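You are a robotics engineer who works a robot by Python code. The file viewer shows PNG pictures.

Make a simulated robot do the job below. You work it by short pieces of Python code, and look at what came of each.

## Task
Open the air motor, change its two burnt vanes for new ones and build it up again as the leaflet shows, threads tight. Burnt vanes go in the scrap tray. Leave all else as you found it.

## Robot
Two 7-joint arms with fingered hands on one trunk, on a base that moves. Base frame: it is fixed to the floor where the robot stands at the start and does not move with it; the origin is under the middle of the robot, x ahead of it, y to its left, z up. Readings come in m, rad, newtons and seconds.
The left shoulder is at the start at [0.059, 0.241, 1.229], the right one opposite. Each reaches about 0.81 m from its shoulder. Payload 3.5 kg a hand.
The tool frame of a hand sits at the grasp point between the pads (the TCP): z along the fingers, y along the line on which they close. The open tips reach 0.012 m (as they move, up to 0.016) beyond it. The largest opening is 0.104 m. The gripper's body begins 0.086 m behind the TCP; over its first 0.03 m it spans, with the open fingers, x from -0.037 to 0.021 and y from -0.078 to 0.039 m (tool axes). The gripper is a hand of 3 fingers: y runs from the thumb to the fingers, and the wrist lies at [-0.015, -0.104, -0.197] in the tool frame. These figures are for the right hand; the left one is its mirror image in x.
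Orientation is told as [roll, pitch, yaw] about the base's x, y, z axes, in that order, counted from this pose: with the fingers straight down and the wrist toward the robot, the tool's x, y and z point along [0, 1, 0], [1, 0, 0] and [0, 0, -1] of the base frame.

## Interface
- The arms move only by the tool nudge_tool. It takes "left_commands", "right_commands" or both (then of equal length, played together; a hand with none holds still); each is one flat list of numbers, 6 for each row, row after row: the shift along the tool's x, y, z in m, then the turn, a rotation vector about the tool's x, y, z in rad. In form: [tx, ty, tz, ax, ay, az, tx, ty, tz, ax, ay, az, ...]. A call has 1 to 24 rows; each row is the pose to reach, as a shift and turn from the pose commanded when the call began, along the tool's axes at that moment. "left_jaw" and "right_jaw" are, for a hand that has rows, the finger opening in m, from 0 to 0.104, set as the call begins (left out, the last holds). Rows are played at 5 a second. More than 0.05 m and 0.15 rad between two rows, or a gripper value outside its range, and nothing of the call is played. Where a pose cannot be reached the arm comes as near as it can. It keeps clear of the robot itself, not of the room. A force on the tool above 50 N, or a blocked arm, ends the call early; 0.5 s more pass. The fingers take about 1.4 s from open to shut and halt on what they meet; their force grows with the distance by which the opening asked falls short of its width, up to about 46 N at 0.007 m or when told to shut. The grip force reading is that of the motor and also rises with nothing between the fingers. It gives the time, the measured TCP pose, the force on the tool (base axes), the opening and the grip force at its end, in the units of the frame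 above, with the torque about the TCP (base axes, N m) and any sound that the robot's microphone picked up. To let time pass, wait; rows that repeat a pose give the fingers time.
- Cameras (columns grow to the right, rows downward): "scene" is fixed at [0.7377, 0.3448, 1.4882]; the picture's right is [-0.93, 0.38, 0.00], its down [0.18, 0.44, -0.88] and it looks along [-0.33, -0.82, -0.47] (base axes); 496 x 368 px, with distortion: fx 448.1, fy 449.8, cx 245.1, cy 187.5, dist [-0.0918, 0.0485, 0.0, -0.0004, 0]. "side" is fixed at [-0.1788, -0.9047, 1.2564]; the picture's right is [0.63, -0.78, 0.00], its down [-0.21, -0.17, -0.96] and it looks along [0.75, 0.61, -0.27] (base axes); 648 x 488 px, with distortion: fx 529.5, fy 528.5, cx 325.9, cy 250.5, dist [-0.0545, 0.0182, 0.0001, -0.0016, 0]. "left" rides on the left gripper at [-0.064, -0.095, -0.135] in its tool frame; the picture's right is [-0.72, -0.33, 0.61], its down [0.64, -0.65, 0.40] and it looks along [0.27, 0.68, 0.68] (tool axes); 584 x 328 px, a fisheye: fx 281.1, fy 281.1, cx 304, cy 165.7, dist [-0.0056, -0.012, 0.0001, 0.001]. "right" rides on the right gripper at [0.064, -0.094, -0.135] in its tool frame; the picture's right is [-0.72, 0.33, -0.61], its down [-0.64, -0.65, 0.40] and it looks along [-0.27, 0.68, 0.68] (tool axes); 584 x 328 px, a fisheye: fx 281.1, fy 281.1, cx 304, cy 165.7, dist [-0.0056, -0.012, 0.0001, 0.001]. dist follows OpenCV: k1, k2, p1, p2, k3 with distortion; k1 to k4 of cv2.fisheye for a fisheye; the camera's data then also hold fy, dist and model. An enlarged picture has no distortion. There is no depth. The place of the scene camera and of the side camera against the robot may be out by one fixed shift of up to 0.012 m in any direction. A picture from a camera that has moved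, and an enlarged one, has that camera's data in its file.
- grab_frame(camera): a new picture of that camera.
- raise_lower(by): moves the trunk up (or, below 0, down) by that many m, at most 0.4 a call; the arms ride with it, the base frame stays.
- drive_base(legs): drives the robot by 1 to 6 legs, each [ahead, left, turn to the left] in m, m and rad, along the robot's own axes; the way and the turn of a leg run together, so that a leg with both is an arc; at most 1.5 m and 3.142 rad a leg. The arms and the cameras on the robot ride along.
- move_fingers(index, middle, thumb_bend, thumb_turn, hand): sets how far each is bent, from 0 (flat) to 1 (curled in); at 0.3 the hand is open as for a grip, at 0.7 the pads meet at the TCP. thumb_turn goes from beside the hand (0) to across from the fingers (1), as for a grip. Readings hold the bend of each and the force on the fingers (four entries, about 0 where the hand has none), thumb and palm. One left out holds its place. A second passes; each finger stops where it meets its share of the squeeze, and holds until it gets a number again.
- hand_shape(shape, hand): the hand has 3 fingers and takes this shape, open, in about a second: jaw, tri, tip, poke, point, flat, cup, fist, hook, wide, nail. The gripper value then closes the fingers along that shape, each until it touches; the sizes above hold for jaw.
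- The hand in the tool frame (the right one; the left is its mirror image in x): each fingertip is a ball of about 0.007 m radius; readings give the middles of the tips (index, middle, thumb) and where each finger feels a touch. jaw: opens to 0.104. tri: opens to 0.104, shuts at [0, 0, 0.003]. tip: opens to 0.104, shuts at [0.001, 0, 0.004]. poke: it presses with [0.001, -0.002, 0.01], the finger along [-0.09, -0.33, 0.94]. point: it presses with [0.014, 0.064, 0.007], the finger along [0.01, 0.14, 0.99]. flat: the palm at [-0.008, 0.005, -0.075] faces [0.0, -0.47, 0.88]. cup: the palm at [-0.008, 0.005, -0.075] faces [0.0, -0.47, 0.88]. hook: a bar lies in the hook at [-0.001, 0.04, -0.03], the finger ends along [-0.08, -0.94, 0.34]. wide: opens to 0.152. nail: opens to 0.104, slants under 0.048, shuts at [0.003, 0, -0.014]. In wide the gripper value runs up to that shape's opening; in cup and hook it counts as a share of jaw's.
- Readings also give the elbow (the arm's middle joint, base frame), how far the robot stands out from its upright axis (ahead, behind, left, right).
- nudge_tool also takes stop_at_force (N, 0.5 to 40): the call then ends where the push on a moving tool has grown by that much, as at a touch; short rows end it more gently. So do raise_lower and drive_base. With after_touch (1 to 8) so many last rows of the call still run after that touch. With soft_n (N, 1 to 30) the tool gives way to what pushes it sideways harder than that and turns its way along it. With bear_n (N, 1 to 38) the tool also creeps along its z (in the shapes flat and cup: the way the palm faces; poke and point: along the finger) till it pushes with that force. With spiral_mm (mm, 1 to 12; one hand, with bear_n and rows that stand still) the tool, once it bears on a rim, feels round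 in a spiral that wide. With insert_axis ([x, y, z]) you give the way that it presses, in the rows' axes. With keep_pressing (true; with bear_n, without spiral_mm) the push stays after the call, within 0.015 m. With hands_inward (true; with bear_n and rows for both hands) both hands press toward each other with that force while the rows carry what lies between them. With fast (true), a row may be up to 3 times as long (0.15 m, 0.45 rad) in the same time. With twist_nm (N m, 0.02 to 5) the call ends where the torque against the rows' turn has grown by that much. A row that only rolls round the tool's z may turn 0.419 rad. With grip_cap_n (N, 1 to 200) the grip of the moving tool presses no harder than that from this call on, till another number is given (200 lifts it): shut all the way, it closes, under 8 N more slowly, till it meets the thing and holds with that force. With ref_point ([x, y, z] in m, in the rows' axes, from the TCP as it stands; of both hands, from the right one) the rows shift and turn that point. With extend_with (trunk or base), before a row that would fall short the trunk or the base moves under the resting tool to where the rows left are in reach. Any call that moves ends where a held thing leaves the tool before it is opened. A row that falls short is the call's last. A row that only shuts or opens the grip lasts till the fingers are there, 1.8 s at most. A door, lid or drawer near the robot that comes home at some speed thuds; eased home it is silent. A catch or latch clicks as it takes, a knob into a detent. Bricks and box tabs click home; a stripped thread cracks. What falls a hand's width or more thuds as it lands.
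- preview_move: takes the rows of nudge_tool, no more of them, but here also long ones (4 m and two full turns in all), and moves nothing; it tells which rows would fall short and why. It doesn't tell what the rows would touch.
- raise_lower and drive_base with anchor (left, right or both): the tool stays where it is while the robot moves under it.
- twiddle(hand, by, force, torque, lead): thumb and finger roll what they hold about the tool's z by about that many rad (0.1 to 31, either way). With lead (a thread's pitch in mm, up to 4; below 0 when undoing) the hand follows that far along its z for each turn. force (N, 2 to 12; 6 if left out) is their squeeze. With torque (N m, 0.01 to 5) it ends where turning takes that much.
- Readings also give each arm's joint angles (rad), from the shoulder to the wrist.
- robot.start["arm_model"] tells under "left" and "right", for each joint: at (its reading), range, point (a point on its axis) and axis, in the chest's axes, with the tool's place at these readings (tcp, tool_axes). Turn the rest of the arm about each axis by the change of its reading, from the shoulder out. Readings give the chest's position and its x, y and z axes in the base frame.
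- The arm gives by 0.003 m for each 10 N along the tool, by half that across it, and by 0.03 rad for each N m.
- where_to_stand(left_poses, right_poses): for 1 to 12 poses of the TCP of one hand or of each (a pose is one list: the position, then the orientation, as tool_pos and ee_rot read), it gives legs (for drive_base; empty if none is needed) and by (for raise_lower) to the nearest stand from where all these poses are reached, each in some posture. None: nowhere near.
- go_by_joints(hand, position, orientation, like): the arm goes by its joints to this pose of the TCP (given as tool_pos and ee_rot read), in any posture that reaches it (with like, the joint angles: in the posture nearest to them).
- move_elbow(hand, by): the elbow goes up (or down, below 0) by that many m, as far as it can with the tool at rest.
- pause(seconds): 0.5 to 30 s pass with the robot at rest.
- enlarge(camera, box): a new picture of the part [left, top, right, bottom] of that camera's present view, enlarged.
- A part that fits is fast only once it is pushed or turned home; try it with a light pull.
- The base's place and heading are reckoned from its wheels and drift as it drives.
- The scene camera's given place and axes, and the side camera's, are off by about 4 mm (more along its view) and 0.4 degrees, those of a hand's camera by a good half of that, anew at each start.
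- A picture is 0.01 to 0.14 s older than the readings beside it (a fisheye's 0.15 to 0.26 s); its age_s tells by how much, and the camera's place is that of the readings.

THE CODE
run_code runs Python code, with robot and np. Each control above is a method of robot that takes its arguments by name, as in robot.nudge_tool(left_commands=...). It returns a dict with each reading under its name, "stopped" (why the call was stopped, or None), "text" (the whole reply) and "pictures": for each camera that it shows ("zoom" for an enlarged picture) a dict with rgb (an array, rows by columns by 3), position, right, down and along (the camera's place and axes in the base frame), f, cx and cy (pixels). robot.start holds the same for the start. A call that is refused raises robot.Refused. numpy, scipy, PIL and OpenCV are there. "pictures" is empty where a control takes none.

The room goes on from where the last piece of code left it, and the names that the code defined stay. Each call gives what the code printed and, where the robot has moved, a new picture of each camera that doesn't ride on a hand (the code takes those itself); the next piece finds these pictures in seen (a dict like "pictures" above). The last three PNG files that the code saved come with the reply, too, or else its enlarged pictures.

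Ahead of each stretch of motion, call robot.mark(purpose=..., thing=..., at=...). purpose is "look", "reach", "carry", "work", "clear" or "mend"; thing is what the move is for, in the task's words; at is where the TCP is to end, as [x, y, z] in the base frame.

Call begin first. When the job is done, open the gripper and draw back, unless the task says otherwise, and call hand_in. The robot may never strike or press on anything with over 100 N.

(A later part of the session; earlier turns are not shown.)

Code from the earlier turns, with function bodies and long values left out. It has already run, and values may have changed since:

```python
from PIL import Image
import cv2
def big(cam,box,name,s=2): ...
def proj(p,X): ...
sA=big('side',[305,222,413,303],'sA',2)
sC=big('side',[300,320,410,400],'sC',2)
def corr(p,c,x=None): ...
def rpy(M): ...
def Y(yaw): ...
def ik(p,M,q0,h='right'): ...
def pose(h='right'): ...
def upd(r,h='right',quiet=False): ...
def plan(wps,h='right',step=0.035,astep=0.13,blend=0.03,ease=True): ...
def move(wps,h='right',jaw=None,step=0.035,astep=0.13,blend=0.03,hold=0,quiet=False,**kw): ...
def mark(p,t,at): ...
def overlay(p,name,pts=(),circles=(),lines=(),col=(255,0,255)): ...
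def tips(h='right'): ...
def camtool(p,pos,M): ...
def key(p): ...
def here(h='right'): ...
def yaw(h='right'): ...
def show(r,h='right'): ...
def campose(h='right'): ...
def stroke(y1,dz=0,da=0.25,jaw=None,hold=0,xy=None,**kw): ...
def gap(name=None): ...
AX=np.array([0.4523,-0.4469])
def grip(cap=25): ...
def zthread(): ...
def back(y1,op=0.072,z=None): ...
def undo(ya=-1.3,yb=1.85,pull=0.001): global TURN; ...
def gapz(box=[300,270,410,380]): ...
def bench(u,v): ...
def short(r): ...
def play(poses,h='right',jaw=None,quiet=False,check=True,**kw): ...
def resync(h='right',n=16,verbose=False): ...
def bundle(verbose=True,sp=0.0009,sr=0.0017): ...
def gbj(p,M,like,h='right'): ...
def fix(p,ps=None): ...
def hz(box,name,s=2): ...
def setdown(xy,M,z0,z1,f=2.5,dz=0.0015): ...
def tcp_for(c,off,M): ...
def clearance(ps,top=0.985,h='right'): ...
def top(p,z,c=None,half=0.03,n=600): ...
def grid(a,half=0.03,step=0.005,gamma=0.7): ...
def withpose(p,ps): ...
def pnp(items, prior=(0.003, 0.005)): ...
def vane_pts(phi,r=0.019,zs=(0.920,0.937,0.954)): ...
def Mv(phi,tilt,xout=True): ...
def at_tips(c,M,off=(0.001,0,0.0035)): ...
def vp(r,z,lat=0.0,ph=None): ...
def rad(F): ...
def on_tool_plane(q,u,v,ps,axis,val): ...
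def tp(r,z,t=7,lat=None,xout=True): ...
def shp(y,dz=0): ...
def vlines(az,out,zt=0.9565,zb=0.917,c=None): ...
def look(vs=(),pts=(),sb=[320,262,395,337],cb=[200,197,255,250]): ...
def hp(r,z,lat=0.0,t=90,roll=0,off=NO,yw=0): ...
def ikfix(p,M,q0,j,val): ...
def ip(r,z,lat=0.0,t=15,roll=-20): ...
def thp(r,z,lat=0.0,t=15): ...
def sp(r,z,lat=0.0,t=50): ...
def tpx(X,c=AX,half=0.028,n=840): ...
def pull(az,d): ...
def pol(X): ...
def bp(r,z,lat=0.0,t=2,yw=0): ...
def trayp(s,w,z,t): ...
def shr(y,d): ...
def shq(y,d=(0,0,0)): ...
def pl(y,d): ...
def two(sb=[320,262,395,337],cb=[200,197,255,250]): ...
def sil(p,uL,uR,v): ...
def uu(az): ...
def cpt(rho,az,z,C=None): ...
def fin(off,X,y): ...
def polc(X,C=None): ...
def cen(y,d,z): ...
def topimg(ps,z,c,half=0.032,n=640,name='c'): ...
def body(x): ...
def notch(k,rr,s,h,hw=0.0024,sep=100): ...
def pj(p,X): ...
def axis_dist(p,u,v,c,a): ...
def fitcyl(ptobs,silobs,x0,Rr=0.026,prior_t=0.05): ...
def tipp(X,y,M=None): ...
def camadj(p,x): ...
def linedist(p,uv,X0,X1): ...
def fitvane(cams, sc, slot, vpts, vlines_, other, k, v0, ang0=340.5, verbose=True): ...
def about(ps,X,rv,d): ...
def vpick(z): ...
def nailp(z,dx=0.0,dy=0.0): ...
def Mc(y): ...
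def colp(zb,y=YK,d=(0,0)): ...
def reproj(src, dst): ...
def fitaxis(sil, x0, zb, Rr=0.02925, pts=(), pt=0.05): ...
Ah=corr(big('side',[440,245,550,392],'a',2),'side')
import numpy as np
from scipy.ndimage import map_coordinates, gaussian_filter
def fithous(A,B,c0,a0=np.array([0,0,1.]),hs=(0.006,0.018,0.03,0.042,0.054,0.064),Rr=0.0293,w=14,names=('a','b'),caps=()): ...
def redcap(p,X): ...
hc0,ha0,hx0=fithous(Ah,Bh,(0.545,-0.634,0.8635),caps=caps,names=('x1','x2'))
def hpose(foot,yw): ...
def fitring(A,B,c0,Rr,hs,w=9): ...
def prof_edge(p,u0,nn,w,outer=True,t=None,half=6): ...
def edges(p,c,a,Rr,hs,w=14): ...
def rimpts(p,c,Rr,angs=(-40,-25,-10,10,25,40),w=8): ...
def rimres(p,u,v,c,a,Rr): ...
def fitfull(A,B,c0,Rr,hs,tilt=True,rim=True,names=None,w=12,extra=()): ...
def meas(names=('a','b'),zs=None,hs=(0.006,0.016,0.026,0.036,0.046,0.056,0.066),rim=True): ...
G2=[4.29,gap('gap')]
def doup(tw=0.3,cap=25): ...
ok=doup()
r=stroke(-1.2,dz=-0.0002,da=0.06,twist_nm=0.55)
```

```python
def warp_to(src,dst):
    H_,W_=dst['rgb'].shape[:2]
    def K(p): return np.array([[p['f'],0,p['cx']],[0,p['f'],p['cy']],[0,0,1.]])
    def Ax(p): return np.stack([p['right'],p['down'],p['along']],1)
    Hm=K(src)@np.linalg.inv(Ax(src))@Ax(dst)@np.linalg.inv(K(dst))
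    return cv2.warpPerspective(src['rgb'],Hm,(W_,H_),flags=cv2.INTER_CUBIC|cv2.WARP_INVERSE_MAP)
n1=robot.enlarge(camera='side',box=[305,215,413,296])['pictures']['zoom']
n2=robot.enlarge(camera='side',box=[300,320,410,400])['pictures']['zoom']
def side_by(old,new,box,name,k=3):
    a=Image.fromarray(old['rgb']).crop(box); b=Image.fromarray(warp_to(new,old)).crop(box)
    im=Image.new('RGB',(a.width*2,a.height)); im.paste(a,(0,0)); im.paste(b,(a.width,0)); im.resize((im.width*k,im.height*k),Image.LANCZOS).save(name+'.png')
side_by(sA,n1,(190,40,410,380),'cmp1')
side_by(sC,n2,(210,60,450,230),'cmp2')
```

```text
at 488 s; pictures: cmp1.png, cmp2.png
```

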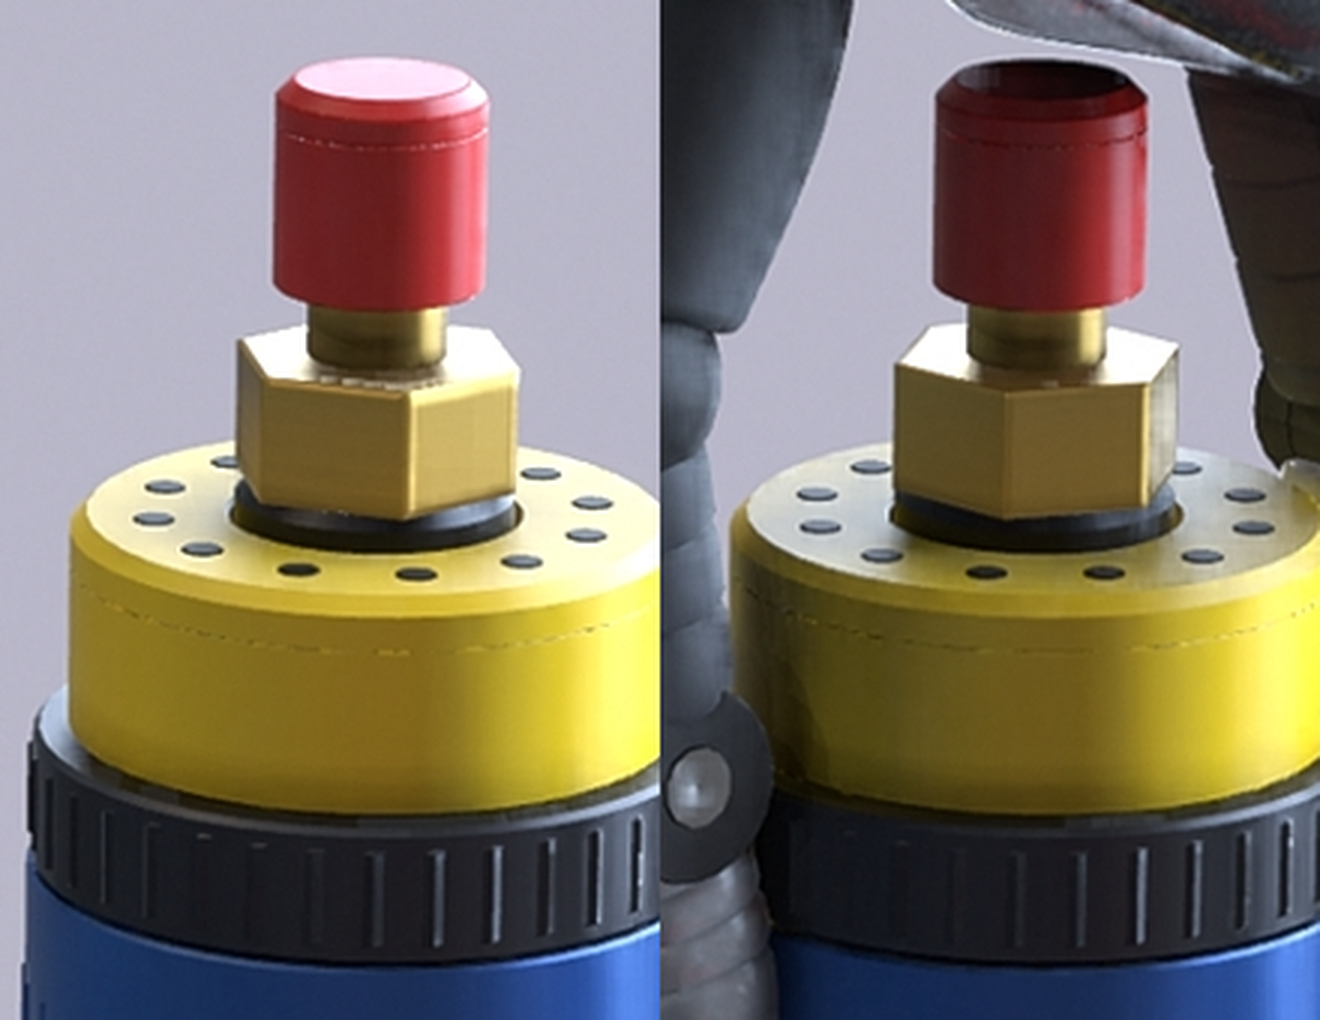

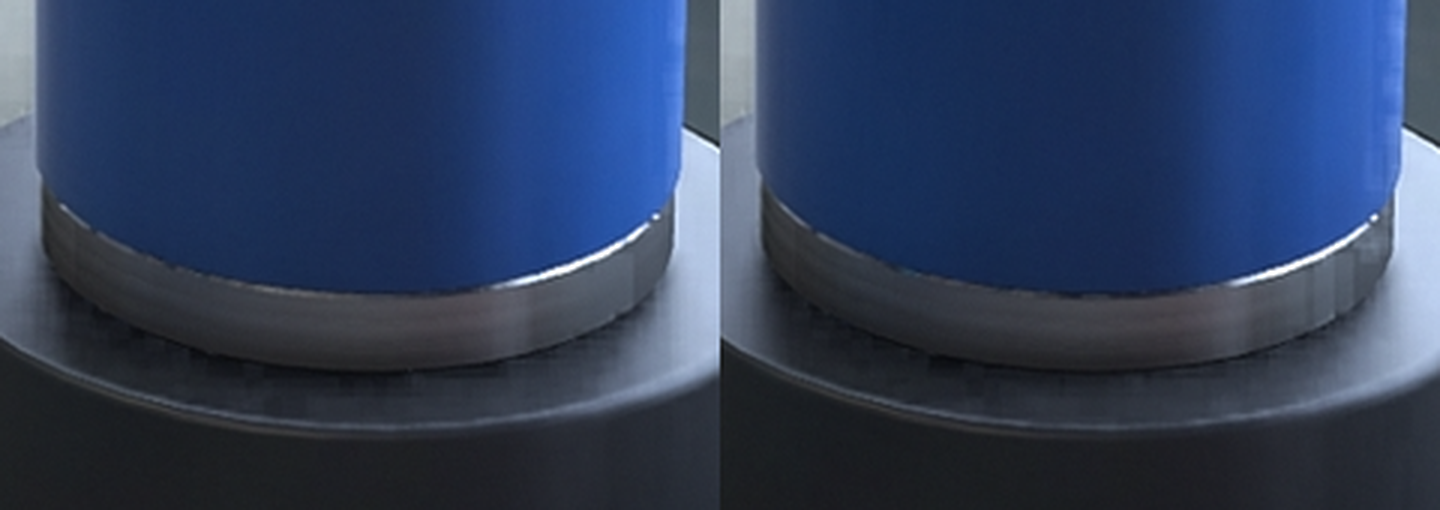

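```python
def vshift(old,new,box):
    a=old['rgb'].astype(float); b=warp_to(new,old).astype(float); x0,y0,x1,y1=box
    def feat(im):
        g=gaussian_filter(im,(1.0,1.0,0)); return np.gradient(g,axis=0)
    fa,fb=feat(a),feat(b); best=[]
    yy,xx=np.mgrid[y0:y1,x0:x1]; ta=fa[y0:y1,x0:x1].ravel()
    ds=np.arange(-2,2.01,0.02)
    for d in ds:
        tb=np.stack([map_coordinates(fb[...,c],[yy+d,xx],order=3) for c in range(3)],-1).ravel()
        best.append(ta@tb/np.linalg.norm(ta)/np.linalg.norm(tb))
    return round(ds[int(np.argmax(best))],2),round(max(best),3)
print('px ~0.26 mm, + is lower now')
print('housing foot',vshift(sC,n2,(270,140,390,165)),'flange foot (ref)',vshift(sC,n2,(290,172,380,190)),'socket (ref)',vshift(sC,n2,(270,194,390,212)))
print('yellow foot',vshift(sA,n1,(270,298,380,318)),'cap foot',vshift(sA,n1,(270,348,380,368)),'red foot',vshift(sA,n1,(295,134,340,150)))
```

```text
px ~0.26 mm, + is lower now
housing foot (np.float64(0.08), np.float64(0.93)) flange foot (ref) (np.float64(-0.42), np.float64(0.955)) socket (ref) (np.float64(-0.18), np.float64(0.968))
yellow foot (np.float64(0.18), np.float64(0.948)) cap foot (np.float64(0.2), np.float64(0.921)) red foot (np.float64(0.2), np.float64(0.967))
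at 488 s; pictures: none, as the robot has not moved
```

```python
print(robot.start['right_tool_pos'],robot.start['right_ee_rot'])
p0_,M0_=here(); yw=yaw()
end=np.array([0.40,-0.37,1.19])
wps=[(np.array([*AX,1.125]),Y(yw)),(end,Y(-0.1))]
ps=[(np.array([*AX,p0_[2]]),Y(yw))]*2+plan(wps,step=0.03,blend=0.02)
for p_,M_ in ps: print(p_.round(3),end=' ')
mark('clear','air motor',end)
r=play(ps,jaw=0.095,grip_cap_n=200)
A=corr(big('side',[285,210,535,465],'a'),'side'); B=corr(big('scene',[150,160,310,290],'b'),'scene')
n1=robot.enlarge(camera='side',box=[305,225,413,306])['pictures']['zoom']
side_by(sA,n1,(180,60,440,488),'cmp1',k=2)
```

```text
[0.3296, -0.3483, 1.2254] [0.0, -0.001, 0.0]
[ 0.452 -0.447  0.995] [ 0.452 -0.447  0.995] [ 0.453 -0.446  1.011] [ 0.453 -0.446  1.037] [ 0.452 -0.447  1.064] [ 0.452 -0.447  1.091] [ 0.451 -0.445  1.118] [ 0.442 -0.432  1.138] [ 0.43  -0.414  1.153] [ 0.417 -0.395  1.169] [ 0.405 -0.377  1.184] [ 0.4  -0.37  1.19] t 490.9 stop None | pos [0.3998, -0.3698, 1.1886] rot [0.002, -0.004, -0.105] F [-0.3, 0.1, -0.3] T [0.0, -0.01, 0.02] w 0.0945 g 0.1 ff [0.0, 0.0, 0.1, 0.1, 0.1, 0.1]
at 491 s; pictures: scene, side, a.png, b.png, cmp1.png
```

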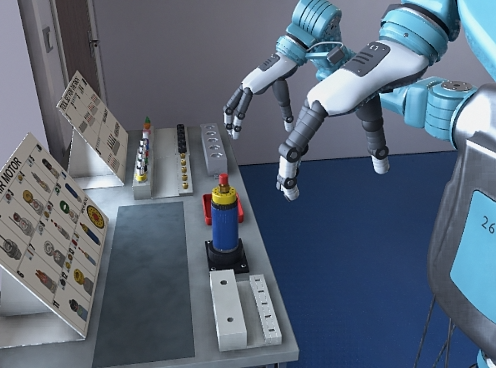

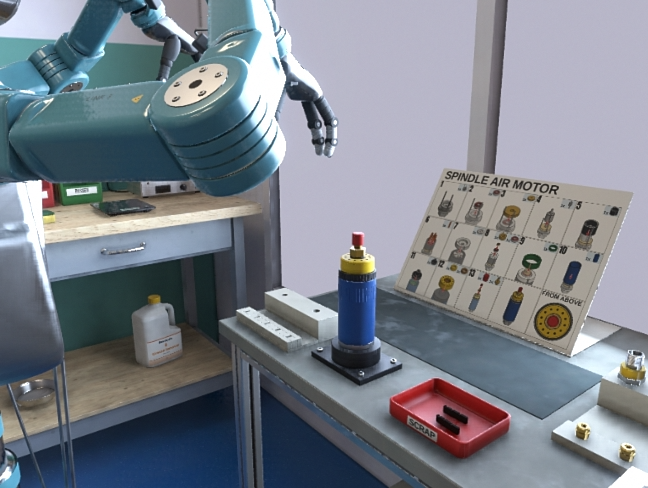

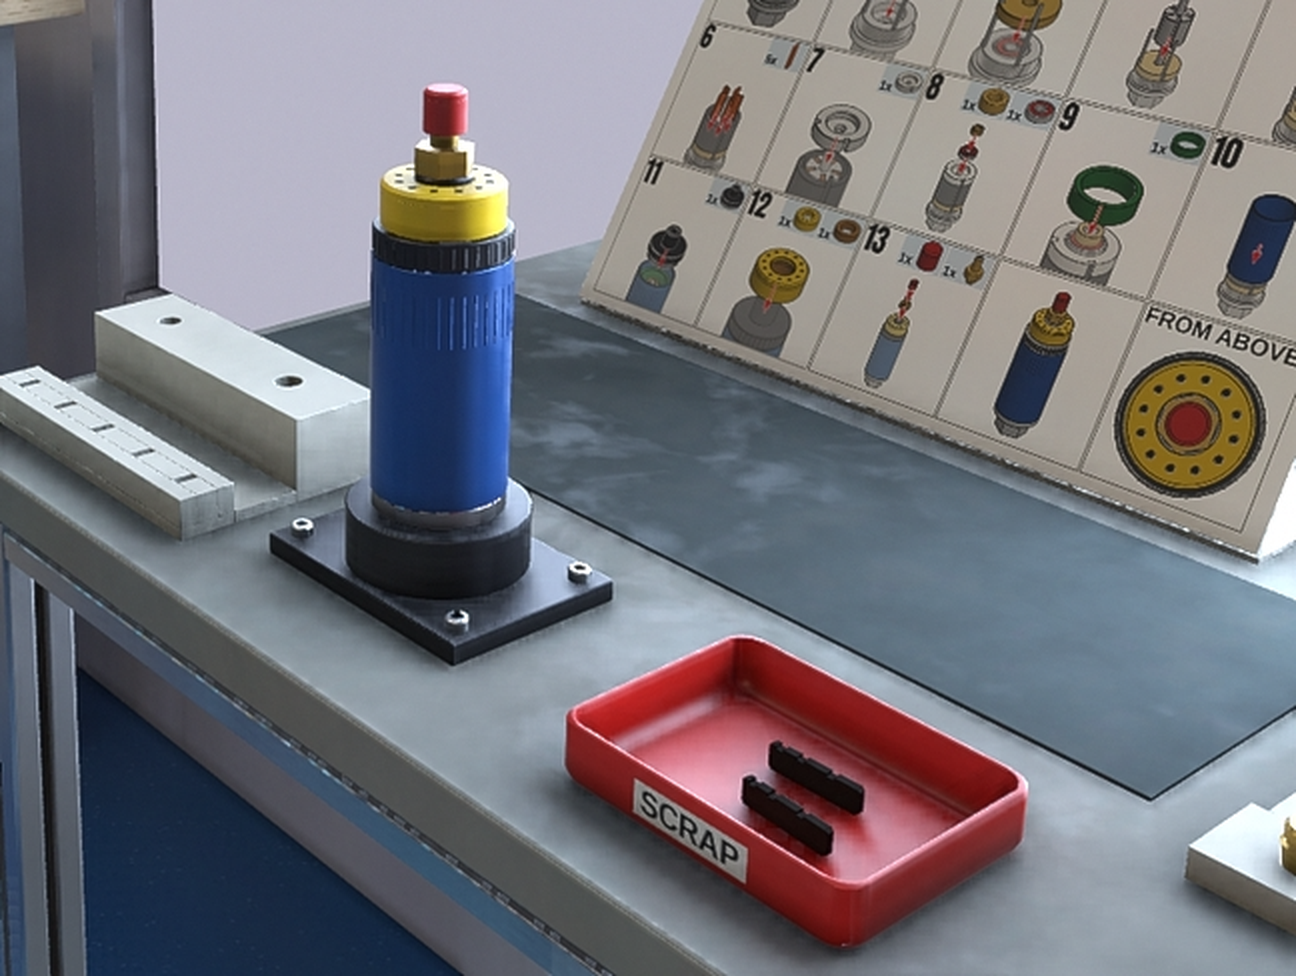

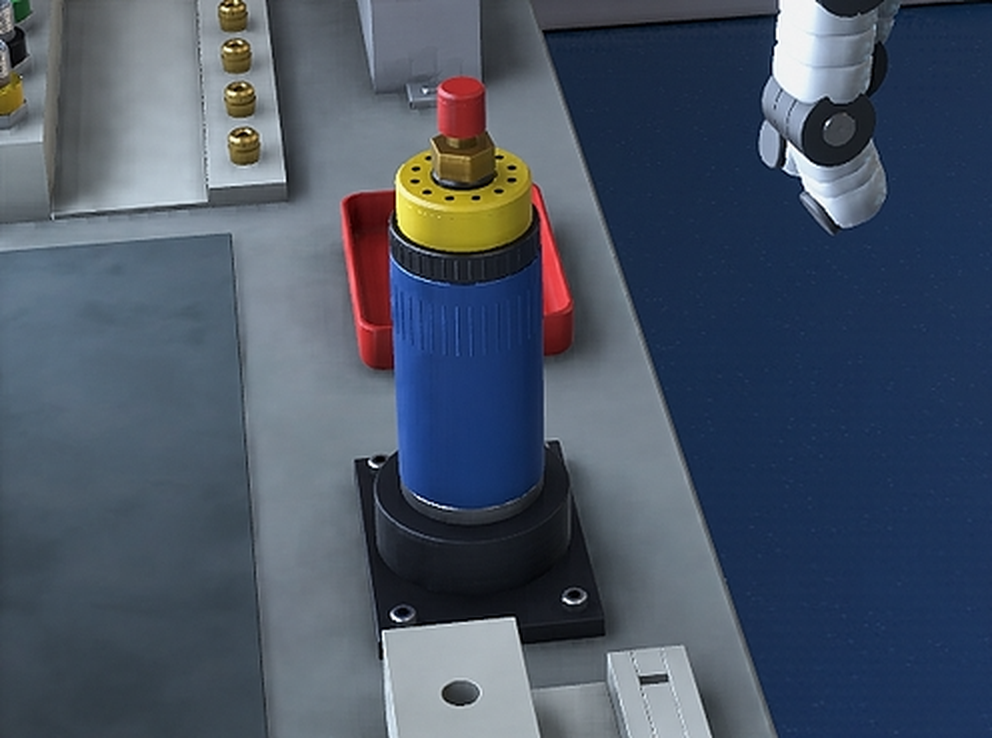

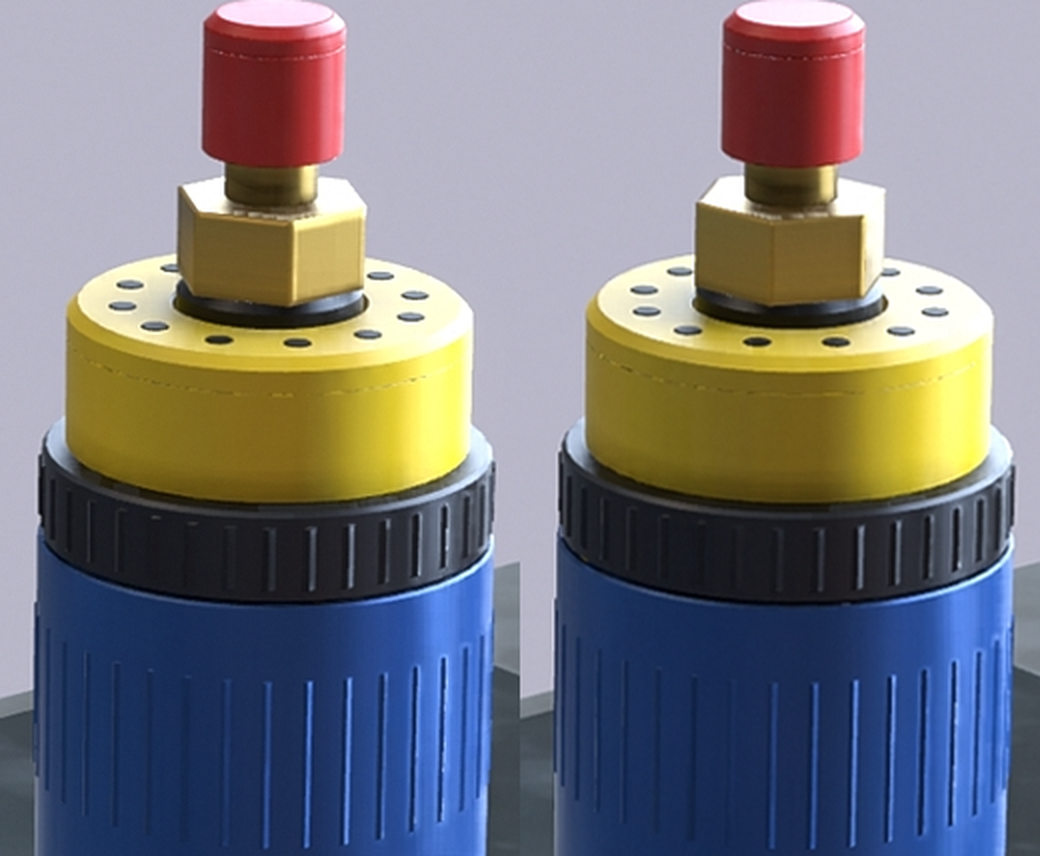

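```python
def unwrap(p,c,a,Rr,hs,angs):
    s=p.get('s',1); o=np.array(p['position']); a=np.asarray(a,float); e1_=o-c; e1_-=a*(e1_@a); e1_/=np.linalg.norm(e1_); e2_=np.cross(a,e1_)
    g=p['rgb'].astype(float); out=[]
    for h in hs:
        X=c+a*h+Rr*(np.cos(angs)[:,None]*e1_+np.sin(angs)[:,None]*e2_); U=(np.asarray(proj(p,X))+0.5)/s-0.5
        out.append(np.stack([map_coordinates(g[...,k],[U[:,1],U[:,0]],order=3,mode='nearest') for k in range(3)],-1))
    return np.array(out)
angs=np.radians(np.arange(-60,60.01,0.1)); hs=np.arange(0.150,0.060,-0.0002)
n1c=corr(dict(n1,s=1),'side'); sAc=corr(sA,'side')
ims_=[unwrap(sAc,np.array([0.4521,-0.4469,0.8927]),[0,0,1],0.03,hs,angs),unwrap(Ah,hc0,ha0,0.03,hs,angs),unwrap(n1c,np.array([0.4521,-0.4469,0.8927]),[0,0,1],0.03,hs,angs)]
Image.fromarray(np.clip(np.concatenate([i[120:] for i in ims_],0)*1.4,0,255).astype(np.uint8)).save('unw.png')
def phase(im,h0,h1,lo=-10,hi=50):
    k=(hs>h0)&(hs<h1); m=(np.degrees(angs)>=lo)&(np.degrees(angs)<hi); y=im[k].mean((0,2)); y=y-gaussian_filter(y,60); out=[]
    for n_ in (32,36,40):
        z=(y[m]*np.hanning(m.sum())*np.exp(-1j*n_*angs[m])).sum(); out.append((n_,round(abs(z)),round(-np.degrees(np.angle(z))/n_,2)))
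    return out
for nm,im in zip(('start','on mat','now'),ims_): print(nm,'cap',phase(im,0.1075,0.1125),'ribs',phase(im,0.078,0.090))
```

```text
start cap [(32, 1266, np.float64(-0.48)), (36, 1458, np.float64(1.94)), (40, 1112, np.float64(3.64))] ribs [(32, 1451, np.float64(0.03)), (36, 1416, np.float64(2.01)), (40, 1015, np.float64(3.29))]
on mat cap [(32, 315, np.float64(0.57)), (36, 254, np.float64(4.66)), (40, 226, np.float64(0.72))] ribs [(32, 754, np.float64(2.01)), (36, 1072, np.float64(4.7)), (40, 715, np.float64(-2.17))]
now cap [(32, 1435, np.float64(-3.93)), (36, 1485, np.float64(-0.93)), (40, 1128, np.float64(1.17))] ribs [(32, 1394, np.float64(-3.88)), (36, 1290, np.float64(-1.19)), (40, 839, np.float64(0.56))]
at 491 s; pictures: unw.png
```

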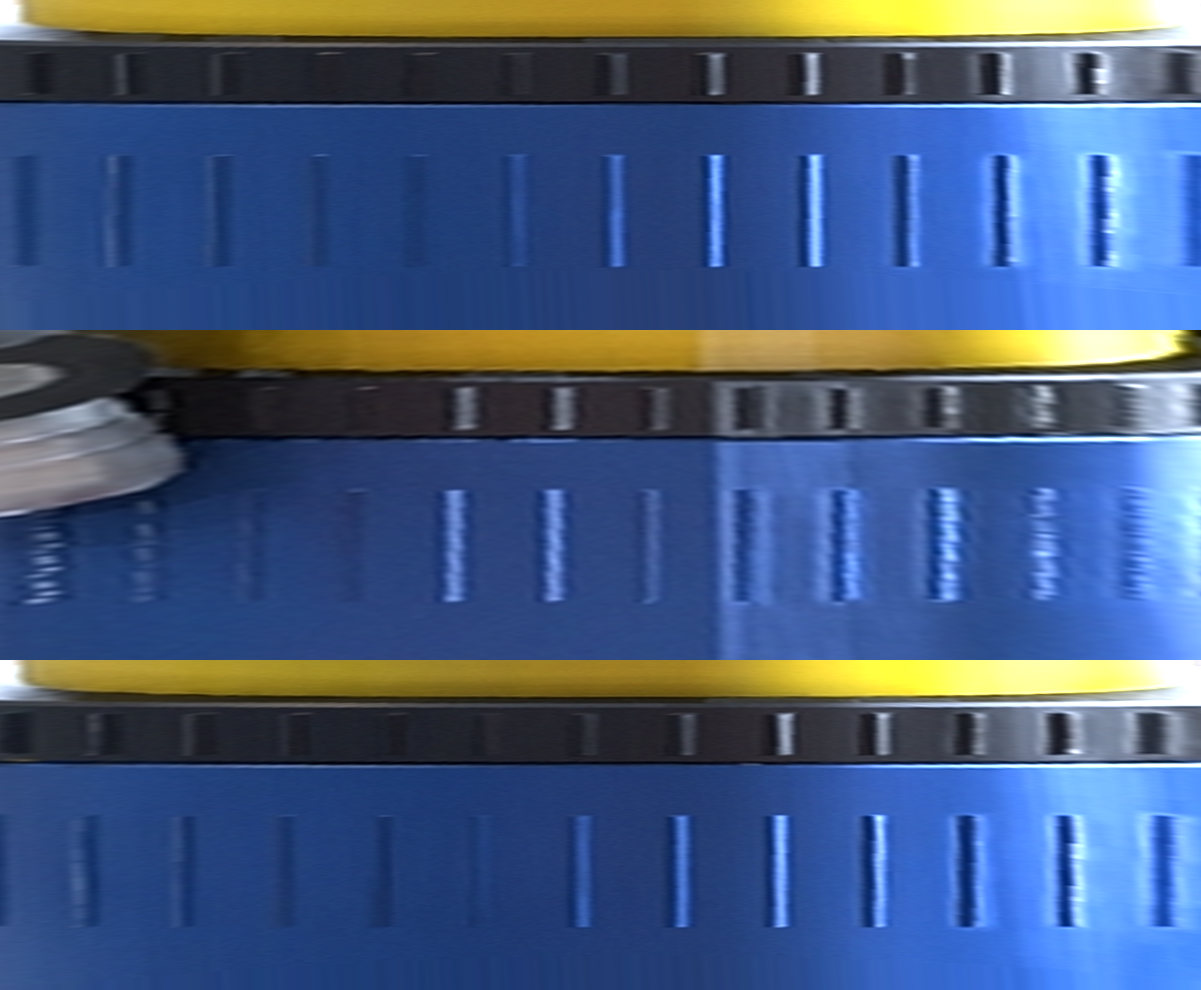

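```python
st_=robot.start['pictures']
a=Image.fromarray(st_['side']['rgb']).crop((200,150,648,488)); b=Image.fromarray(robot.grab_frame(camera='side')['pictures']['side']['rgb']).crop((200,150,648,488))
im=Image.new('RGB',(a.width*2,a.height)); im.paste(a,(0,0)); im.paste(b,(a.width,0)); im.resize((int(im.width*1.6),int(im.height*1.6)),Image.LANCZOS).save('fin_side.png')
a=Image.fromarray(st_['scene']['rgb']).crop((0,60,320,368)); b=Image.fromarray(robot.grab_frame(camera='scene')['pictures']['scene']['rgb']).crop((0,60,320,368))
im=Image.new('RGB',(a.width*2,a.height)); im.paste(a,(0,0)); im.paste(b,(a.width,0)); im.resize((im.width*2,im.height*2),Image.LANCZOS).save('fin_scene.png')
print('gap',gap())
```

```text
gap 0.3
at 491 s; pictures: fin_side.png, fin_scene.png
```

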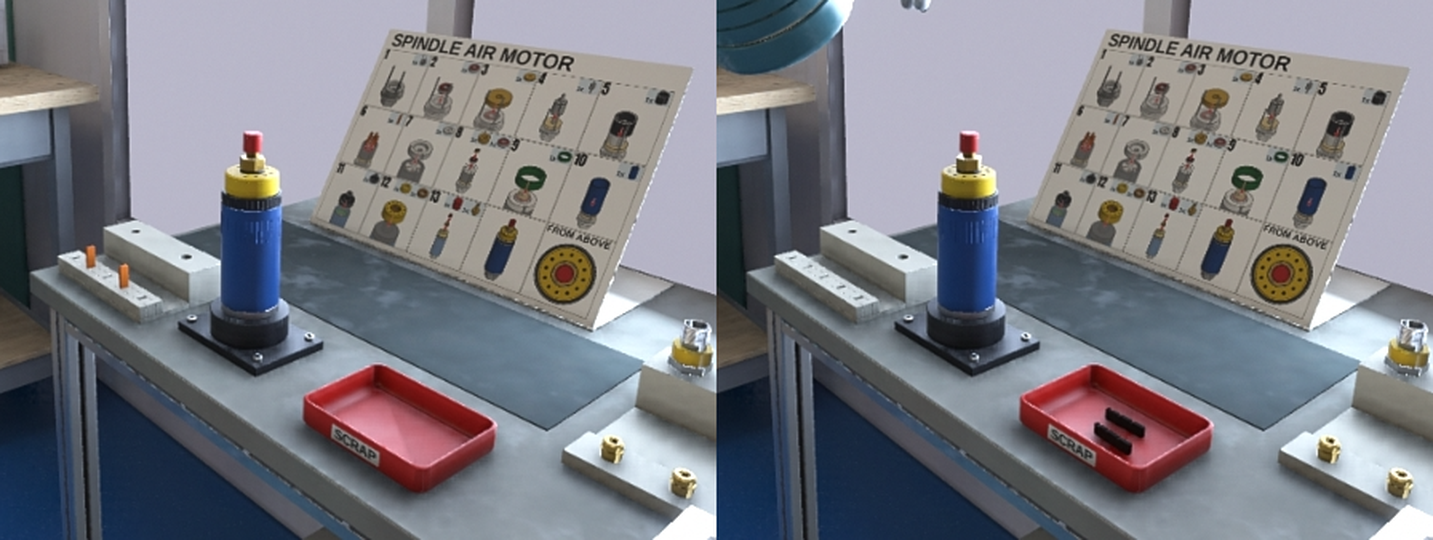

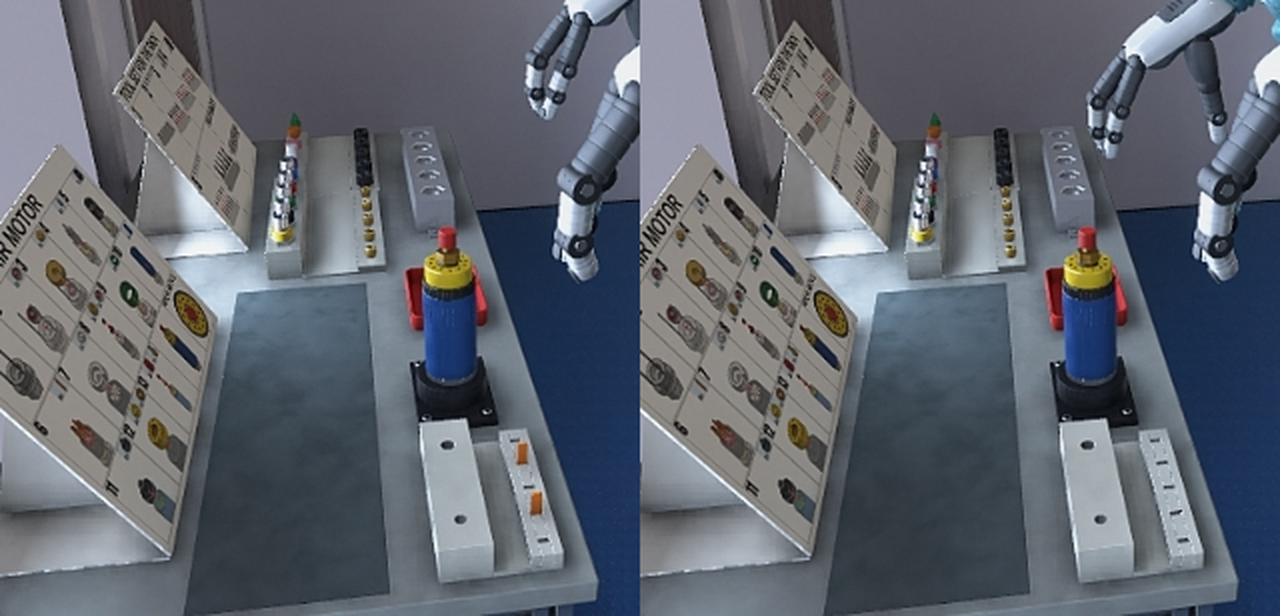

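Request:
hand_in()

```text
Handed in.
```

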